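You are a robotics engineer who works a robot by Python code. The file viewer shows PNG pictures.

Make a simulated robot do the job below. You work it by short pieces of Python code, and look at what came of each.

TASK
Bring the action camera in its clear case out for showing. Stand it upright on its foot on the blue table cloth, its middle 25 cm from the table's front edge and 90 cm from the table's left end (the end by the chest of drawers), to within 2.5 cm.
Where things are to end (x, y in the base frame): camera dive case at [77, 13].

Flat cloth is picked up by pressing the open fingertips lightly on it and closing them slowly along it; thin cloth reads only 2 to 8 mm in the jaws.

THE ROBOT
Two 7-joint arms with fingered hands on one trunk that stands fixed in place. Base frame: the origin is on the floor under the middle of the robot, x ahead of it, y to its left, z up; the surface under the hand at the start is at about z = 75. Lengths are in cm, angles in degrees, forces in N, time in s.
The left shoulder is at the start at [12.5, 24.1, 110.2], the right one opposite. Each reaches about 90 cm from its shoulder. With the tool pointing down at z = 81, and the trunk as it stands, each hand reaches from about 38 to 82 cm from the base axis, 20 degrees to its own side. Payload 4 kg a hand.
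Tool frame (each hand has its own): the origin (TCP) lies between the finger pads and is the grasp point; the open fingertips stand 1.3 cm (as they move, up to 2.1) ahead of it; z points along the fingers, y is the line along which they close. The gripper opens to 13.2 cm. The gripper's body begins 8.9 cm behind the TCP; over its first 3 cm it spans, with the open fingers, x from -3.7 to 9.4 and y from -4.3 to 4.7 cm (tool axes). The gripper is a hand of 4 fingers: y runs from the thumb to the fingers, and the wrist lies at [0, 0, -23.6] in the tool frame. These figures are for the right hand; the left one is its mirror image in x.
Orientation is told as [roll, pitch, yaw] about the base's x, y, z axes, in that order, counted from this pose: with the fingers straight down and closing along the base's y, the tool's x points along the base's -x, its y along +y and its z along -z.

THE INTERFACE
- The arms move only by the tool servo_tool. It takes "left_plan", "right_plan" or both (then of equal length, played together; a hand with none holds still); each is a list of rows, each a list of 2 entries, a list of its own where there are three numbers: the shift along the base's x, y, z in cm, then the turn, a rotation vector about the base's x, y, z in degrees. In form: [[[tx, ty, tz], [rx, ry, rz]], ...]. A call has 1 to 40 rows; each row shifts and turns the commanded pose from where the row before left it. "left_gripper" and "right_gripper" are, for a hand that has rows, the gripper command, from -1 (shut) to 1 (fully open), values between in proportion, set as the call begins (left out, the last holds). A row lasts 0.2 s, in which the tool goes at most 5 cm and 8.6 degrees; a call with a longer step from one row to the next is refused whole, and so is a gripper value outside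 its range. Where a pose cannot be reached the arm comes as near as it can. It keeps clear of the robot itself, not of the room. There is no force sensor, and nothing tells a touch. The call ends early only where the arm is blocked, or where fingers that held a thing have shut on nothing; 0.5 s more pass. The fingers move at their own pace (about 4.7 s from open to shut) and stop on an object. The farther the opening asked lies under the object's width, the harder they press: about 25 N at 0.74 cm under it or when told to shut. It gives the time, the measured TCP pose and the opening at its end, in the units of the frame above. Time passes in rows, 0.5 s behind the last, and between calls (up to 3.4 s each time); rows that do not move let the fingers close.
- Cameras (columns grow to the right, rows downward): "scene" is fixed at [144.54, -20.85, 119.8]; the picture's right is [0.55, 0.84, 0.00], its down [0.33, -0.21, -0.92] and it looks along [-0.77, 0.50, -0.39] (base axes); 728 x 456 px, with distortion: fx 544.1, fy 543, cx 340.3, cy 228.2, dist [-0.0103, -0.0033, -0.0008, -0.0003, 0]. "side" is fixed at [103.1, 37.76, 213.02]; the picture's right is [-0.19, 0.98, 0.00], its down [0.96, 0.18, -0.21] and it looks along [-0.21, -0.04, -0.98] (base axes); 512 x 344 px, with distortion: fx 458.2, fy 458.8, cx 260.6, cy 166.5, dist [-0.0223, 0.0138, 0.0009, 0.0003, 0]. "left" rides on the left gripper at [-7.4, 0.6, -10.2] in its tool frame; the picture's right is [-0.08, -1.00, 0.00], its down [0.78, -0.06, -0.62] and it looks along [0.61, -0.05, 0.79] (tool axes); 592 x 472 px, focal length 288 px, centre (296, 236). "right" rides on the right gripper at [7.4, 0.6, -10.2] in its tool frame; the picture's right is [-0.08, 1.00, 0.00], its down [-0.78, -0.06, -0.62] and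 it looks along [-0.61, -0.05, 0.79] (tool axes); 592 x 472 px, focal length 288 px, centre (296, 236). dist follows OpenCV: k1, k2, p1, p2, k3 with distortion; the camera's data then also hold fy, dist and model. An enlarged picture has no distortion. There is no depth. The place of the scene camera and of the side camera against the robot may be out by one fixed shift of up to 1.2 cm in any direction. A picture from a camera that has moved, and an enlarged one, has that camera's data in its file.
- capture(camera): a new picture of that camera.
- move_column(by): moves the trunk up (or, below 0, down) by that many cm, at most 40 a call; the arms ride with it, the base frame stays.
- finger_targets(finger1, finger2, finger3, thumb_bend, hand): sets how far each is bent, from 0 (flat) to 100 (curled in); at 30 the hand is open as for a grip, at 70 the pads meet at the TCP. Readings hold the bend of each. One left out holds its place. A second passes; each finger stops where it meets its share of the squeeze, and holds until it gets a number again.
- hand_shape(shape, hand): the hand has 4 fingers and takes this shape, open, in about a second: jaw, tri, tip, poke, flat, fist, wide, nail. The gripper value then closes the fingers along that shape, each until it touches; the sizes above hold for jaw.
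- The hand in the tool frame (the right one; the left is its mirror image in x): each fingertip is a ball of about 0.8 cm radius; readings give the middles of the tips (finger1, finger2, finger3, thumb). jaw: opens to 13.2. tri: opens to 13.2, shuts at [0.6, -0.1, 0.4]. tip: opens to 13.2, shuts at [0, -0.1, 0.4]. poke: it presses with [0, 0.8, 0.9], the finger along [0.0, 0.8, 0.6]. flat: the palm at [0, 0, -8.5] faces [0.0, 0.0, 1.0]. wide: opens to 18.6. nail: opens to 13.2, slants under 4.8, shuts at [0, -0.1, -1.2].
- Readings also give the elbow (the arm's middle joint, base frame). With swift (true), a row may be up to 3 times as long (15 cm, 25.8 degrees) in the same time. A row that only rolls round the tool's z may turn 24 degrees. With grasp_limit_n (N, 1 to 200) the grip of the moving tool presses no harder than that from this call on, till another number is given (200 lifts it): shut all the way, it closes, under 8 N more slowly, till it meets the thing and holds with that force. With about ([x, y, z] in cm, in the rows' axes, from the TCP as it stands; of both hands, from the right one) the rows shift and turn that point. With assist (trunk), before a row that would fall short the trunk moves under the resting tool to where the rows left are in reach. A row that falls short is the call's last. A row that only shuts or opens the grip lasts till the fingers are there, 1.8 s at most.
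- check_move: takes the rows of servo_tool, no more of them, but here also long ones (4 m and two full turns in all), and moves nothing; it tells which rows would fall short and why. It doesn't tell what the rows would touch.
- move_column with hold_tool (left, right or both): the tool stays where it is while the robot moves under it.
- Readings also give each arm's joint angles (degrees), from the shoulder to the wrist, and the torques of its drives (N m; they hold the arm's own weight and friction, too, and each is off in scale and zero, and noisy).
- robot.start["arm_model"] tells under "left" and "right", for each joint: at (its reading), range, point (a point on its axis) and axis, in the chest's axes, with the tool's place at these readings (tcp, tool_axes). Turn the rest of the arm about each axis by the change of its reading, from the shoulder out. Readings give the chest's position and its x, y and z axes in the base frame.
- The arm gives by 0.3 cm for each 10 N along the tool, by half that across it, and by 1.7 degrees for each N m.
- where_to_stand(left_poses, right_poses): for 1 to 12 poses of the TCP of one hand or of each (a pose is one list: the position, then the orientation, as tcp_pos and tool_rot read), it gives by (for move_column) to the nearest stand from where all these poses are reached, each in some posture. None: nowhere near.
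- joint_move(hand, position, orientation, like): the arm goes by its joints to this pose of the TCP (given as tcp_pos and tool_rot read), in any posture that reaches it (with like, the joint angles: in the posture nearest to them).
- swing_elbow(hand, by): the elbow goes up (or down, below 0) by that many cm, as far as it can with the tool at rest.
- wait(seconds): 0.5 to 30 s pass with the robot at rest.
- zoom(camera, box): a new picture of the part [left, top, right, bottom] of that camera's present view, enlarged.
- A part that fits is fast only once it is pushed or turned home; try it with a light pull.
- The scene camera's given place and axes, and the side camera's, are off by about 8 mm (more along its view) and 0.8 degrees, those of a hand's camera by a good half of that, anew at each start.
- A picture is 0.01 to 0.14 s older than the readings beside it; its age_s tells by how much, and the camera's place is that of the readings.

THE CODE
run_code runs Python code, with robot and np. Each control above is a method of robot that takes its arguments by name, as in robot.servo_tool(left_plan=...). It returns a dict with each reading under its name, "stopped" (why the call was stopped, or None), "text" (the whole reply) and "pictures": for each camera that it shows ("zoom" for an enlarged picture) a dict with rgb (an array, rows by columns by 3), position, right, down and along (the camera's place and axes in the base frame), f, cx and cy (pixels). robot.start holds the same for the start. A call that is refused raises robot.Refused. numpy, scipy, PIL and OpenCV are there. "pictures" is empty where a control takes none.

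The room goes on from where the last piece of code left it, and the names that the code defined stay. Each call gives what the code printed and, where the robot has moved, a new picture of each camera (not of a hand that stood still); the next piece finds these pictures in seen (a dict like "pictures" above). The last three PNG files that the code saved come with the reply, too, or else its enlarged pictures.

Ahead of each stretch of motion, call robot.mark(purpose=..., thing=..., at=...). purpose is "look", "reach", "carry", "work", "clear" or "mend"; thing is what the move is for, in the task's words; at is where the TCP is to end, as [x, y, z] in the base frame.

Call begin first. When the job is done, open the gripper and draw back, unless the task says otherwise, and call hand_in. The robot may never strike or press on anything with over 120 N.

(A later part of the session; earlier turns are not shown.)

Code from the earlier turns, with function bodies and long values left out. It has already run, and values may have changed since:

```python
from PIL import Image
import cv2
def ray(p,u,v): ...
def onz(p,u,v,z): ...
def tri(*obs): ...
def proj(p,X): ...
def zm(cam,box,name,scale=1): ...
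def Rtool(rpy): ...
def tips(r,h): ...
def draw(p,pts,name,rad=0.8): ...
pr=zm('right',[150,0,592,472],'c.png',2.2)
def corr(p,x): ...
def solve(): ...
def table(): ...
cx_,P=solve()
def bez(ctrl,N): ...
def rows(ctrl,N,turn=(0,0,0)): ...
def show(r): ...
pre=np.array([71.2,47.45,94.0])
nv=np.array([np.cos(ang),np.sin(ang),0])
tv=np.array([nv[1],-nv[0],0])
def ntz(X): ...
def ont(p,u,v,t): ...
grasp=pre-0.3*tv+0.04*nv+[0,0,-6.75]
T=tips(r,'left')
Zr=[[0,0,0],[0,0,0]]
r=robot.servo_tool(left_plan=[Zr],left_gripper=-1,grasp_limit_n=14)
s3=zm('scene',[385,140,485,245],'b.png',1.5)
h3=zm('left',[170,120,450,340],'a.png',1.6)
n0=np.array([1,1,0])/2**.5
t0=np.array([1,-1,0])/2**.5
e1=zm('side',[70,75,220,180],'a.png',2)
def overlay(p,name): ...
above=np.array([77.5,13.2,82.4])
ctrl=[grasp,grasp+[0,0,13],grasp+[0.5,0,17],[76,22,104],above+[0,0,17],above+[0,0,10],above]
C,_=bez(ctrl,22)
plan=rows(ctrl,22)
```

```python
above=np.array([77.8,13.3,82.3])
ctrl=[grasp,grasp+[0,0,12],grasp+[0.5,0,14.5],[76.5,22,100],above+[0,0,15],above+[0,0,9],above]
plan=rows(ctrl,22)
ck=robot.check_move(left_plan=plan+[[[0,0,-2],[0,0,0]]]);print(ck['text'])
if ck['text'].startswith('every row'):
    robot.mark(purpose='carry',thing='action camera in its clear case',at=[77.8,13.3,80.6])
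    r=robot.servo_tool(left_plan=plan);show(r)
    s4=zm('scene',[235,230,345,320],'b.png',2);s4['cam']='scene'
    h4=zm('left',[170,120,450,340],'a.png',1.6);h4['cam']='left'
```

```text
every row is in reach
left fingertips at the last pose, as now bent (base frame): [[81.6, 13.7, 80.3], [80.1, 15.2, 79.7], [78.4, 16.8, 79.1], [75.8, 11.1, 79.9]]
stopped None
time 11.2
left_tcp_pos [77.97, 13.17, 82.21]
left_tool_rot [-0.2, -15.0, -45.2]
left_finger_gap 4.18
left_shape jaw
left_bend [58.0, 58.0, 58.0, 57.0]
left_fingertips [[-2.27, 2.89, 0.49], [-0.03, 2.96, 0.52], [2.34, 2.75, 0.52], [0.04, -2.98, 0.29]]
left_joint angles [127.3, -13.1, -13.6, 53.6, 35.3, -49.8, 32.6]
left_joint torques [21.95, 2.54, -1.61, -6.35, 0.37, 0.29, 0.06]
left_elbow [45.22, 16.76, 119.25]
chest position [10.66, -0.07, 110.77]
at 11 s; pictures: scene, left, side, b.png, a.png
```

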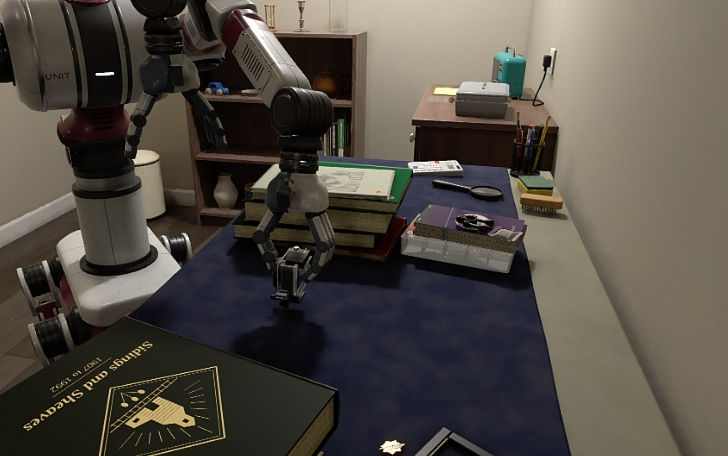

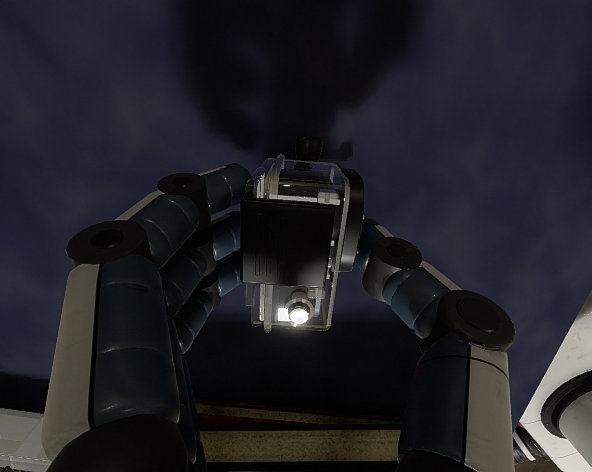

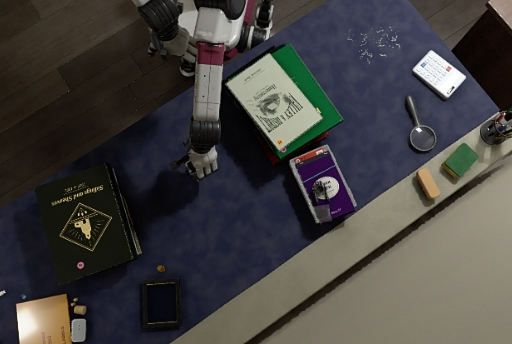

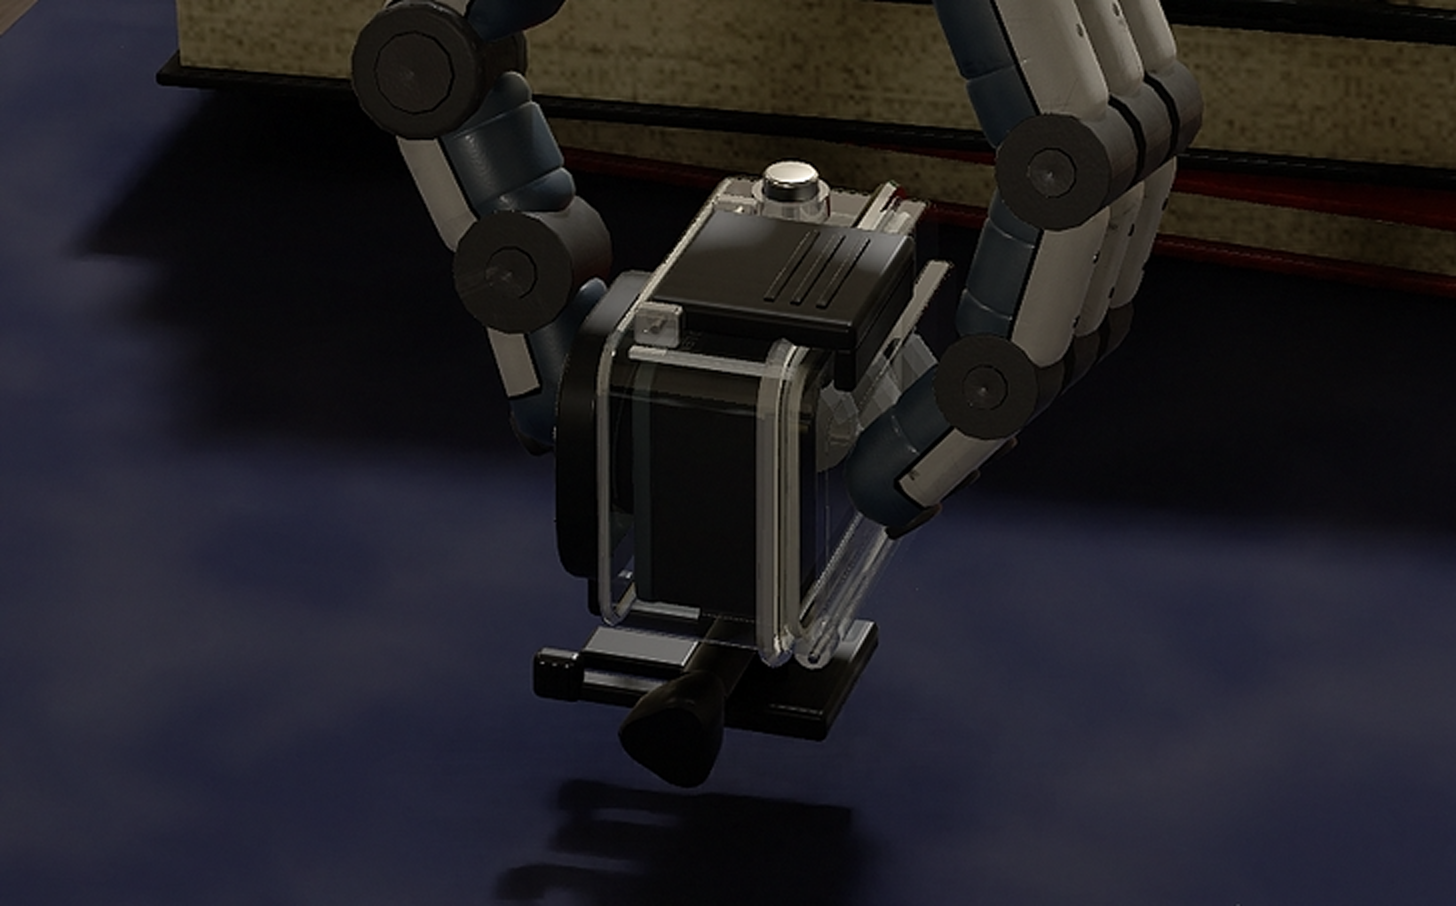

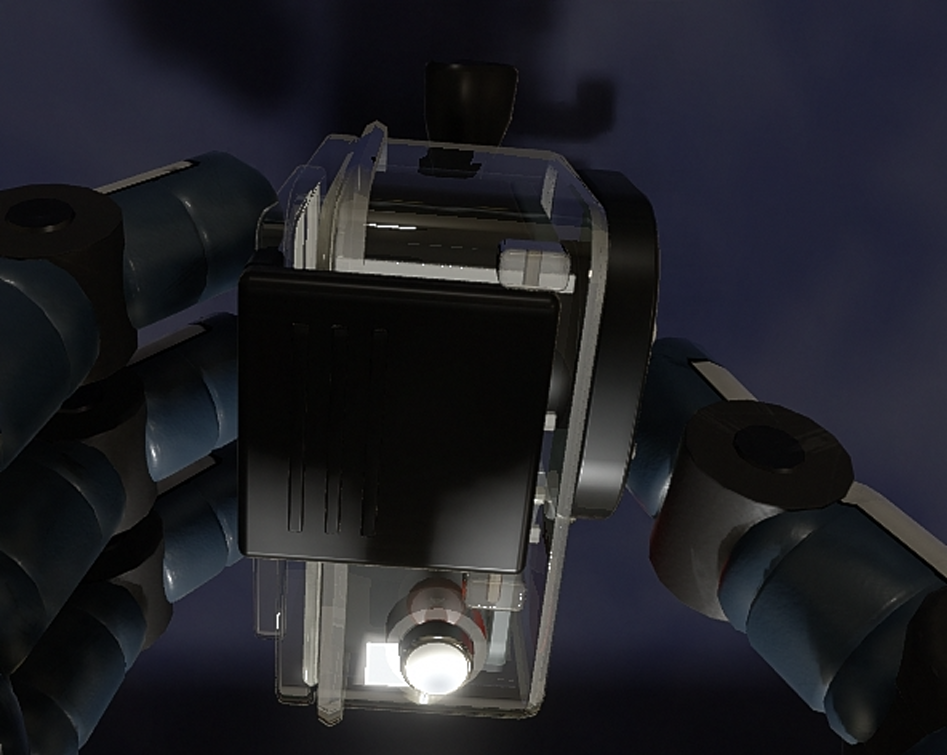

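```python
place=above+[0,0,-1.8]
r=robot.servo_tool(left_plan=rows([above,place],4));show(r)
s5=zm('scene',[235,235,345,325],'b.png',2);s5['cam']='scene'
Image.fromarray((255*(s5['rgb']/255.)**.6).astype(np.uint8)).save('b.png')
h5=zm('left',[170,120,450,340],'a.png',1.6);h5['cam']='left'
```

```text
stopped None
time 12.4
left_tcp_pos [77.92, 13.29, 80.37]
left_tool_rot [-0.2, -15.0, -45.2]
left_finger_gap 4.18
left_shape jaw
left_bend [58.0, 58.0, 58.0, 57.0]
left_fingertips [[-2.27, 2.89, 0.49], [-0.03, 2.96, 0.52], [2.34, 2.75, 0.52], [0.04, -2.98, 0.29]]
left_joint angles [125.1, -12.9, -13.5, 52.5, 35.2, -48.6, 32.5]
left_joint torques [21.79, 2.58, -1.6, -6.13, 0.27, 0.1, 0.08]
left_elbow [45.42, 17.34, 117.91]
chest position [10.67, -0.07, 110.76]
at 12 s; pictures: scene, left, side, b.png, a.png
```

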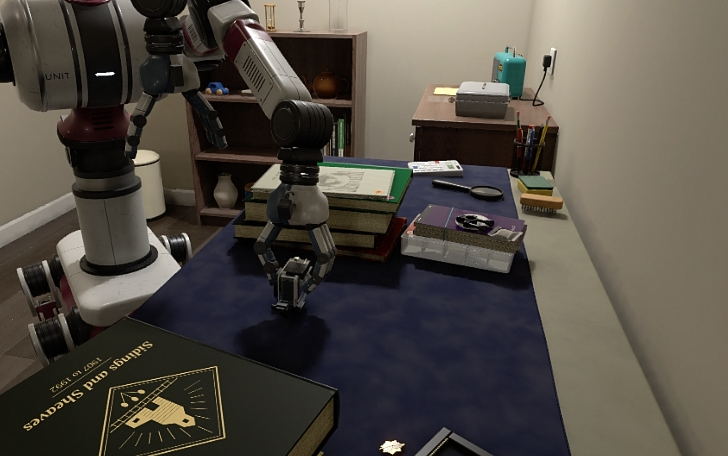

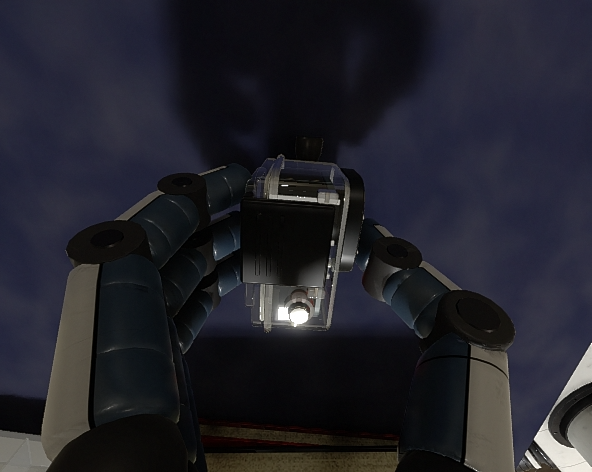

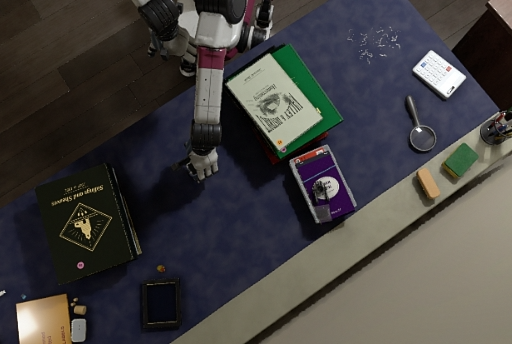

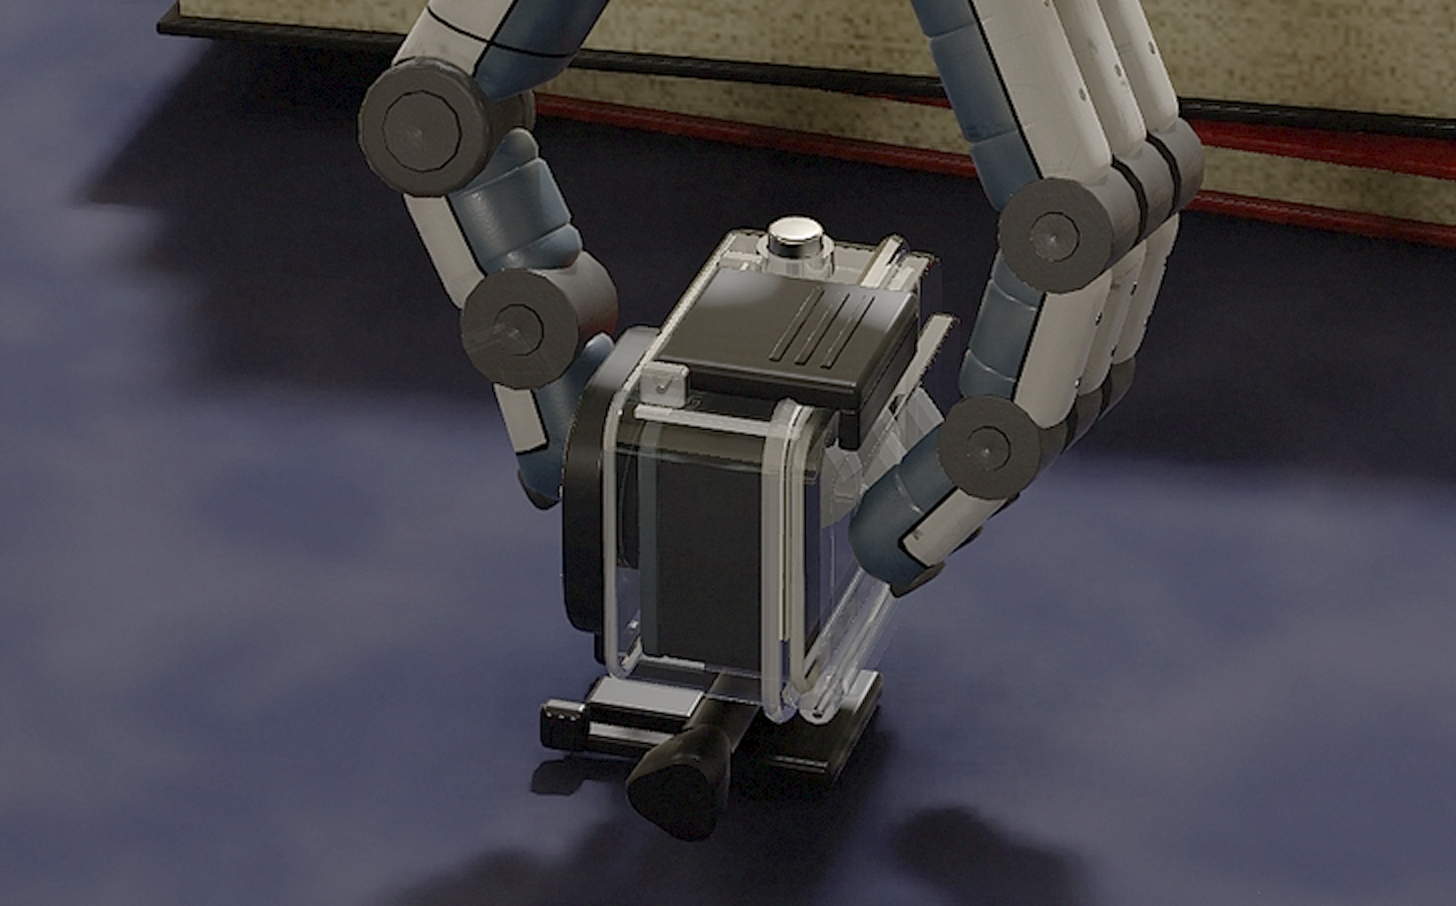

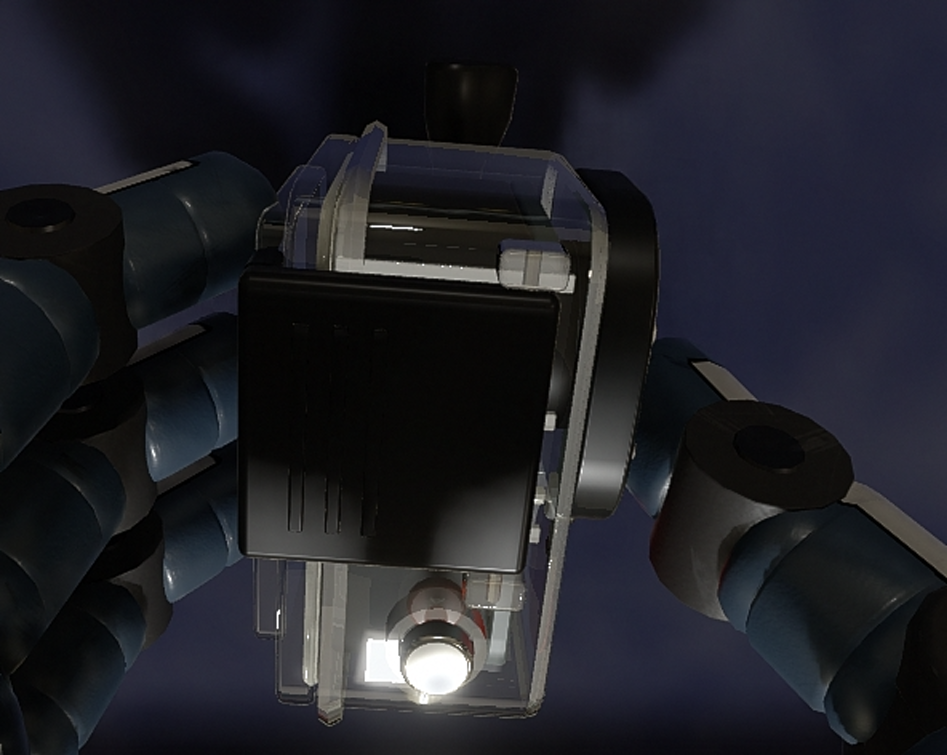

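```python
s6=zm('scene',[262,290,318,325],'b.png',2)
im=(255*(s6['rgb']/255.)**.5).astype(np.uint8)[250:700,400:1100]
Image.fromarray(cv2.resize(im,None,fx=2,fy=2,interpolation=cv2.INTER_CUBIC)).save('b.png')
print(h4['position'],h5['position'])
```

```text
[81.54 10.45 94.05] [81.66 10.48 92.19]
at 12 s; pictures: b.png
```

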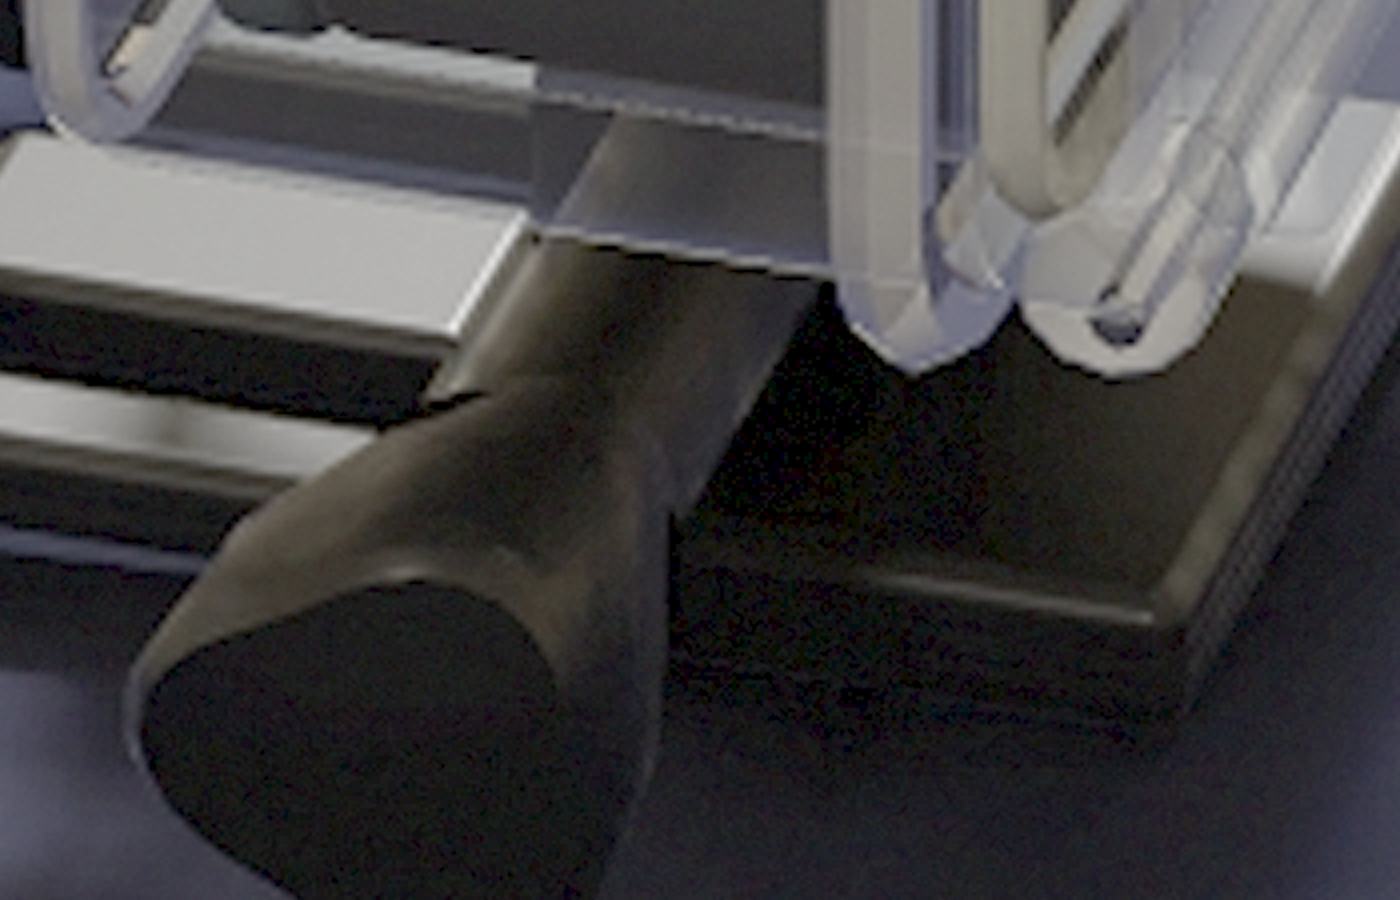

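```python
r=robot.servo_tool(left_plan=[[[0,0,-0.2],[0,0,0]]]);show(r);place=place+[0,0,-0.2]
s7=zm('scene',[235,235,345,325],'b.png',2);s7['cam']='scene'
Image.fromarray((255*(s7['rgb']/255.)**.6).astype(np.uint8)).save('b.png')
```

```text
stopped None
time 13.1
left_tcp_pos [77.89, 13.23, 80.4]
left_tool_rot [-0.1, -15.1, -45.2]
left_finger_gap 4.18
left_shape jaw
left_bend [58.0, 58.0, 58.0, 57.0]
left_fingertips [[-2.27, 2.89, 0.49], [-0.02, 2.86, 0.48], [2.34, 2.75, 0.52], [0.04, -2.98, 0.29]]
left_joint angles [125.1, -12.8, -13.4, 52.7, 35.2, -48.3, 32.3]
left_joint torques [19.5, 2.32, -2.22, -4.96, -0.06, -0.08, 0.06]
left_elbow [45.42, 17.34, 117.91]
chest position [10.65, -0.08, 110.78]
at 13 s; pictures: scene, side, b.png
```

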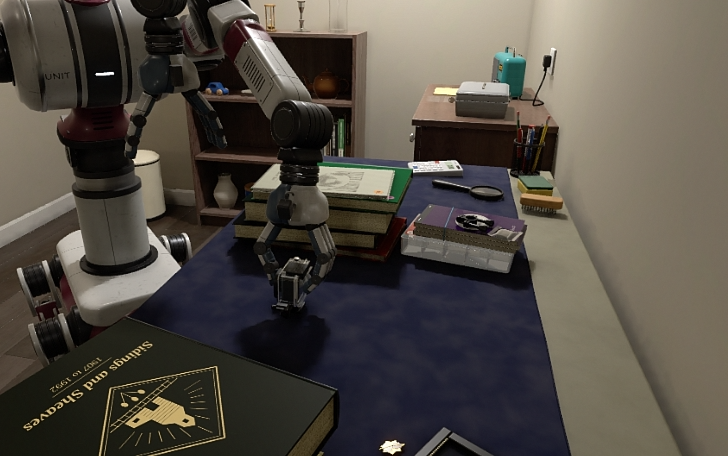

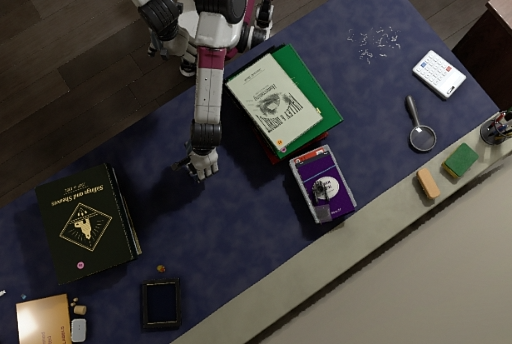

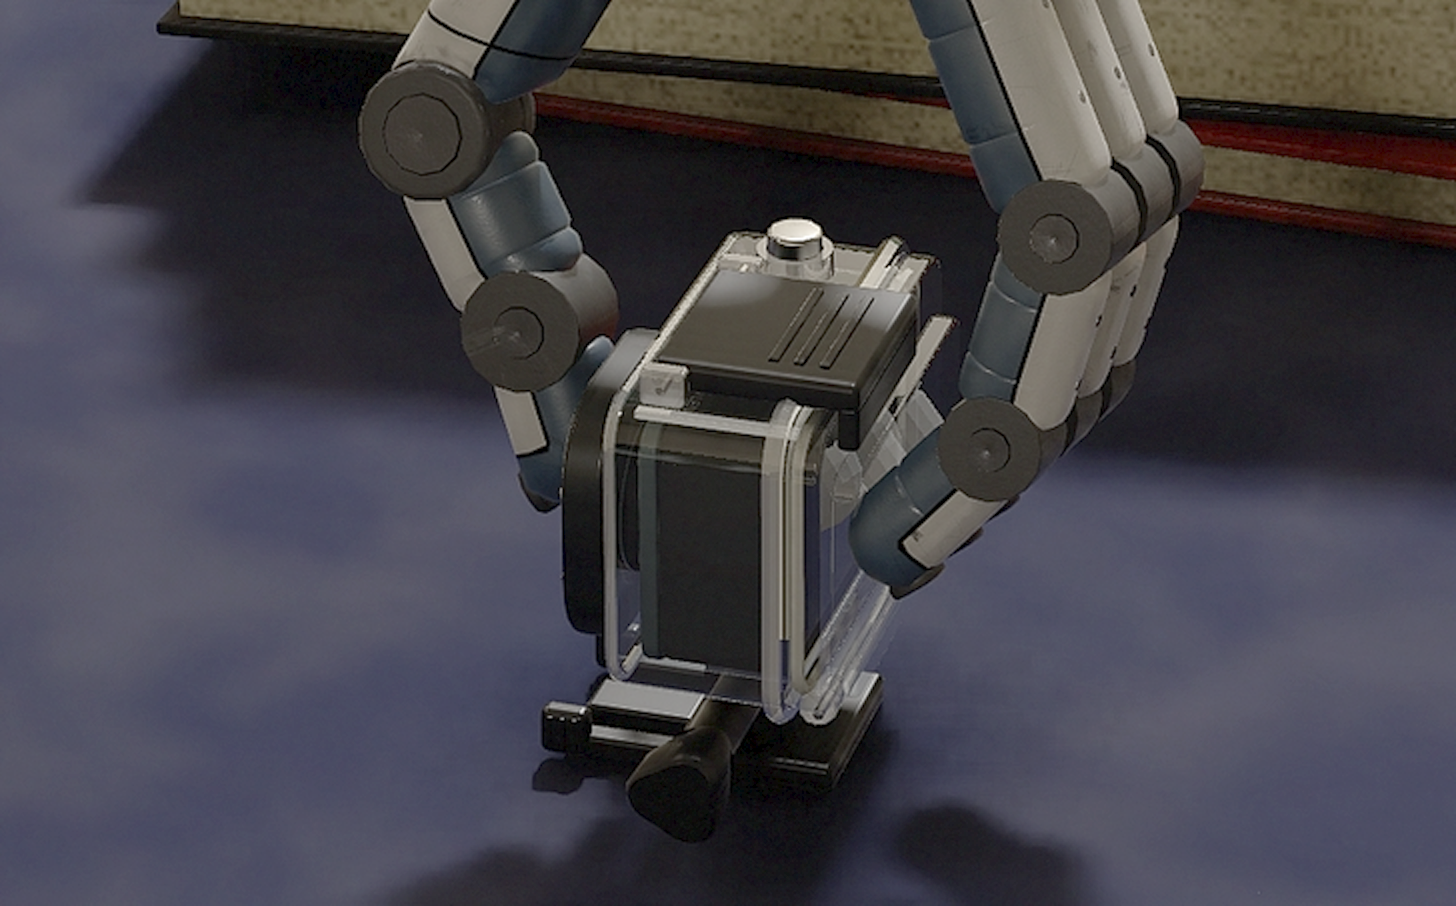

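```python
end=np.array([70,22,99.])
plan=rows([place,place+[0,0,10],place+[-1,1,16],end],11)
ck=robot.check_move(left_plan=plan);print(ck['text'])
robot.mark(purpose='clear',thing='action camera in its clear case',at=end.tolist())
r=robot.servo_tool(left_plan=[Zr],left_gripper=0.05);print(r['left_finger_gap'],r['stopped'])
if r['left_finger_gap']>6 and ck['text'].startswith('every row'):
    r=robot.servo_tool(left_plan=plan,left_gripper=1);show(r)
s8=zm('scene',[235,235,345,325],'b.png',2);s8['cam']='scene'
d8=zm('side',[165,140,235,190],'a.png',2);d8['cam']='side'
Image.fromarray((255*(d8['rgb']/255.)**.6).astype(np.uint8)).save('a.png')
s9=zm('scene',[390,160,540,280],'c.png')
```

```text
every row is in reach
left fingertips at the last pose, as now bent (base frame): [[73.8, 22.4, 99.0], [72.2, 23.9, 98.4], [70.6, 25.5, 97.8], [68.0, 19.8, 98.6]]
6.87 None
stopped None
time 16.9
left_tcp_pos [70.09, 22.04, 98.88]
left_tool_rot [-0.2, -15.1, -45.2]
left_finger_gap 13.12
left_shape jaw
left_bend [30.0, 30.0, 30.0, 30.0]
left_fingertips [[-2.33, 7.38, 0.48], [0.01, 7.43, 0.51], [2.32, 7.41, 0.47], [0.02, -7.59, 0.35]]
left_joint angles [156.3, -8.0, -14.6, 80.0, 33.6, -55.6, 21.9]
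left_joint torques [16.63, 1.73, -2.26, -6.12, 0.22, 0.04, 0.04]
left_elbow [36.96, 20.25, 133.82]
chest position [10.61, 0.06, 110.61]
at 17 s; pictures: scene, left, side, b.png, a.png, c.png
```

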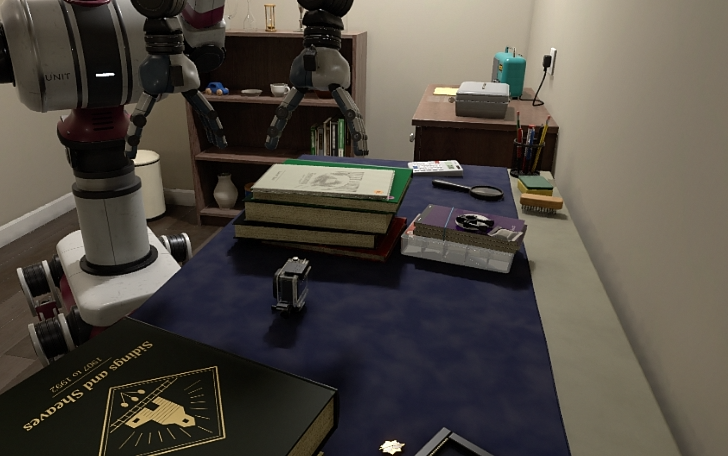

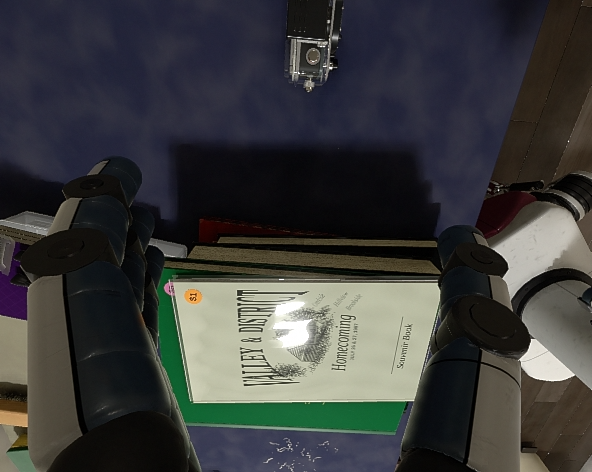

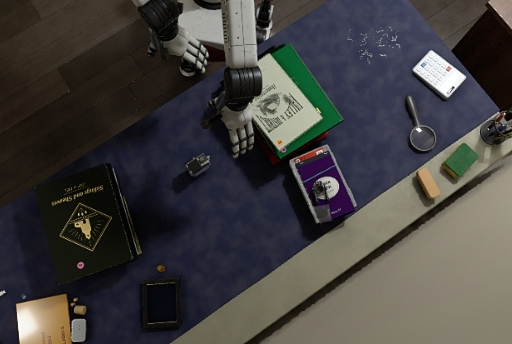

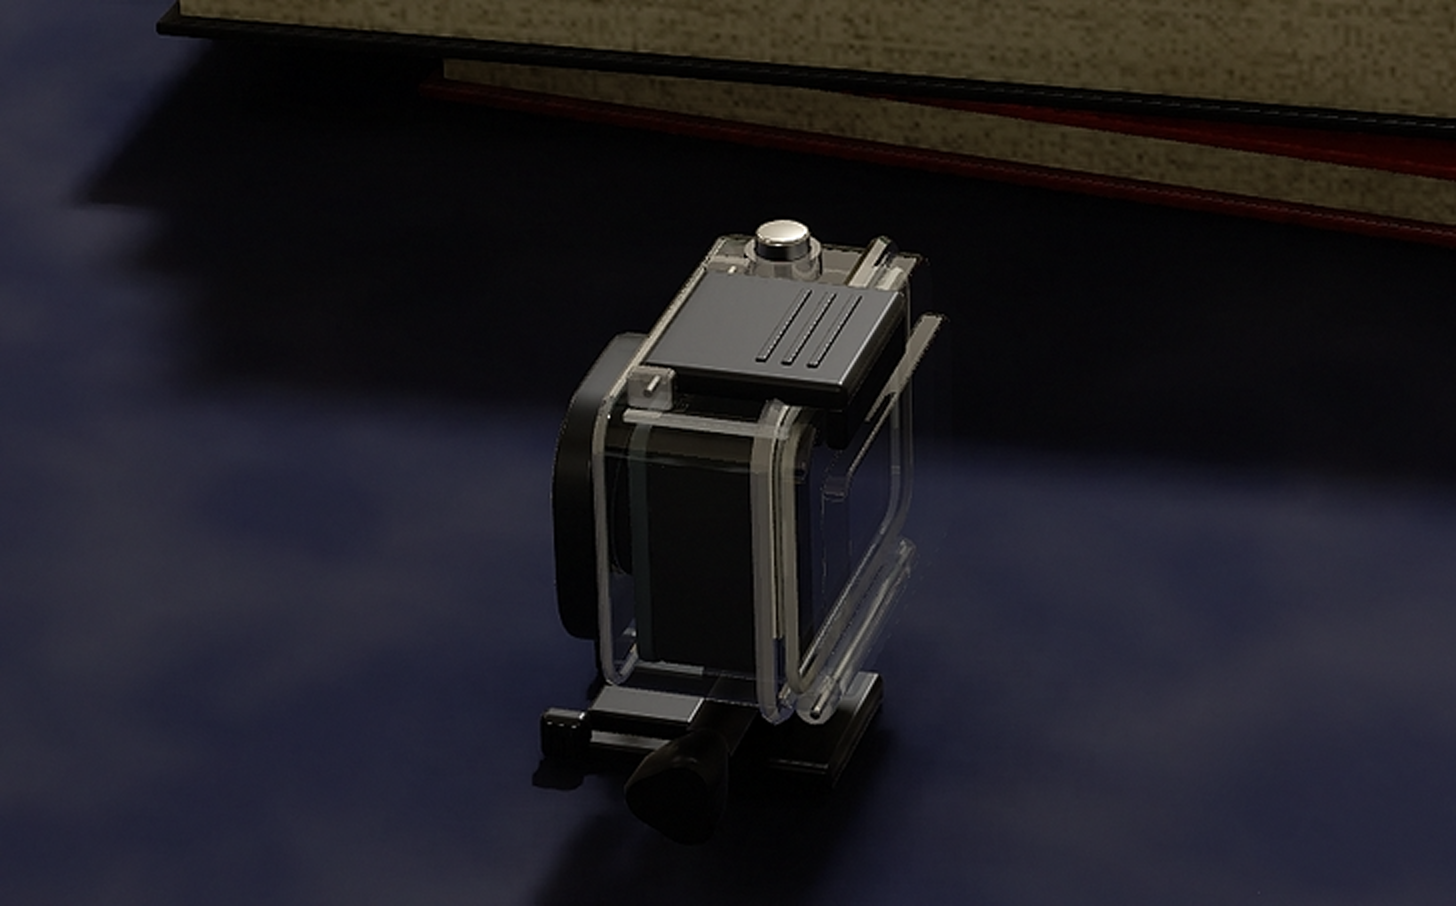

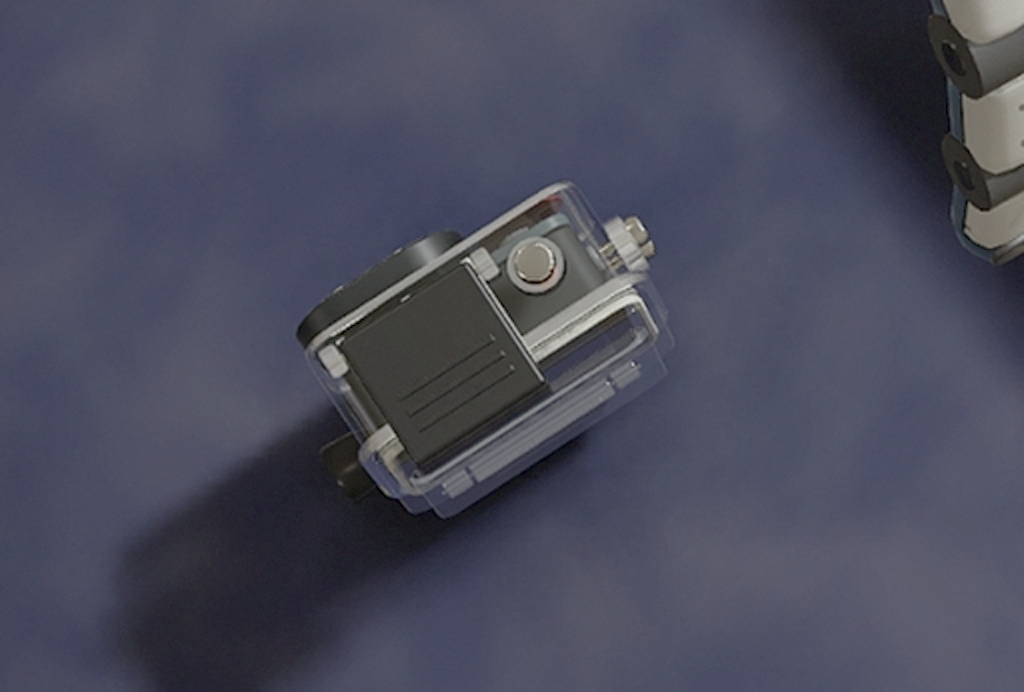

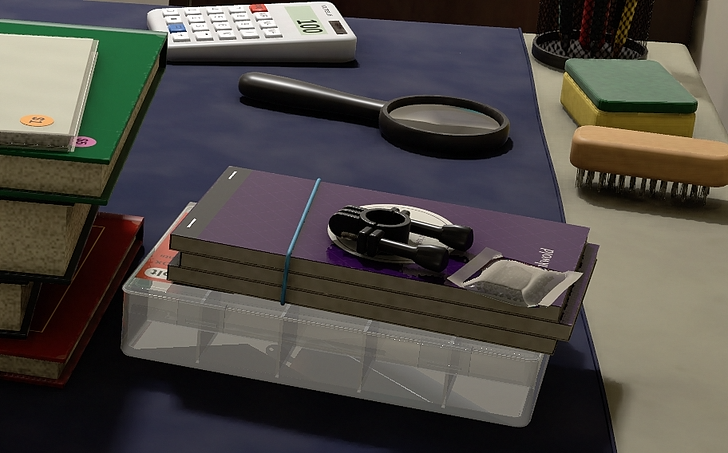

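```python
a=corr(d8,cx_);b=corr(s8,cx_)
B,e=tri((a,535,260),(b,783,232));L,e2=tri((a,420,465),(b,841,385));print(B,e,L,e2)
mid=(84.2*nv+15.95*tv)+((B-P['button'])+(L-P['lnb']))/2
print('middle',mid[:2].round(1),'from front',round(mid@n0-40.1,1),'from left end',round(mid@t0+44.0,1))
```

```text
[76.24 14.53 82.97] [0.0, 0.0] [81.   13.   82.79] [0.05, 0.05]
middle [77.7 13.3] from front 24.2 from left end 89.6
at 17 s; pictures: none, as the robot has not moved
```

Request:
hand_in()

```text
Handed in.
```

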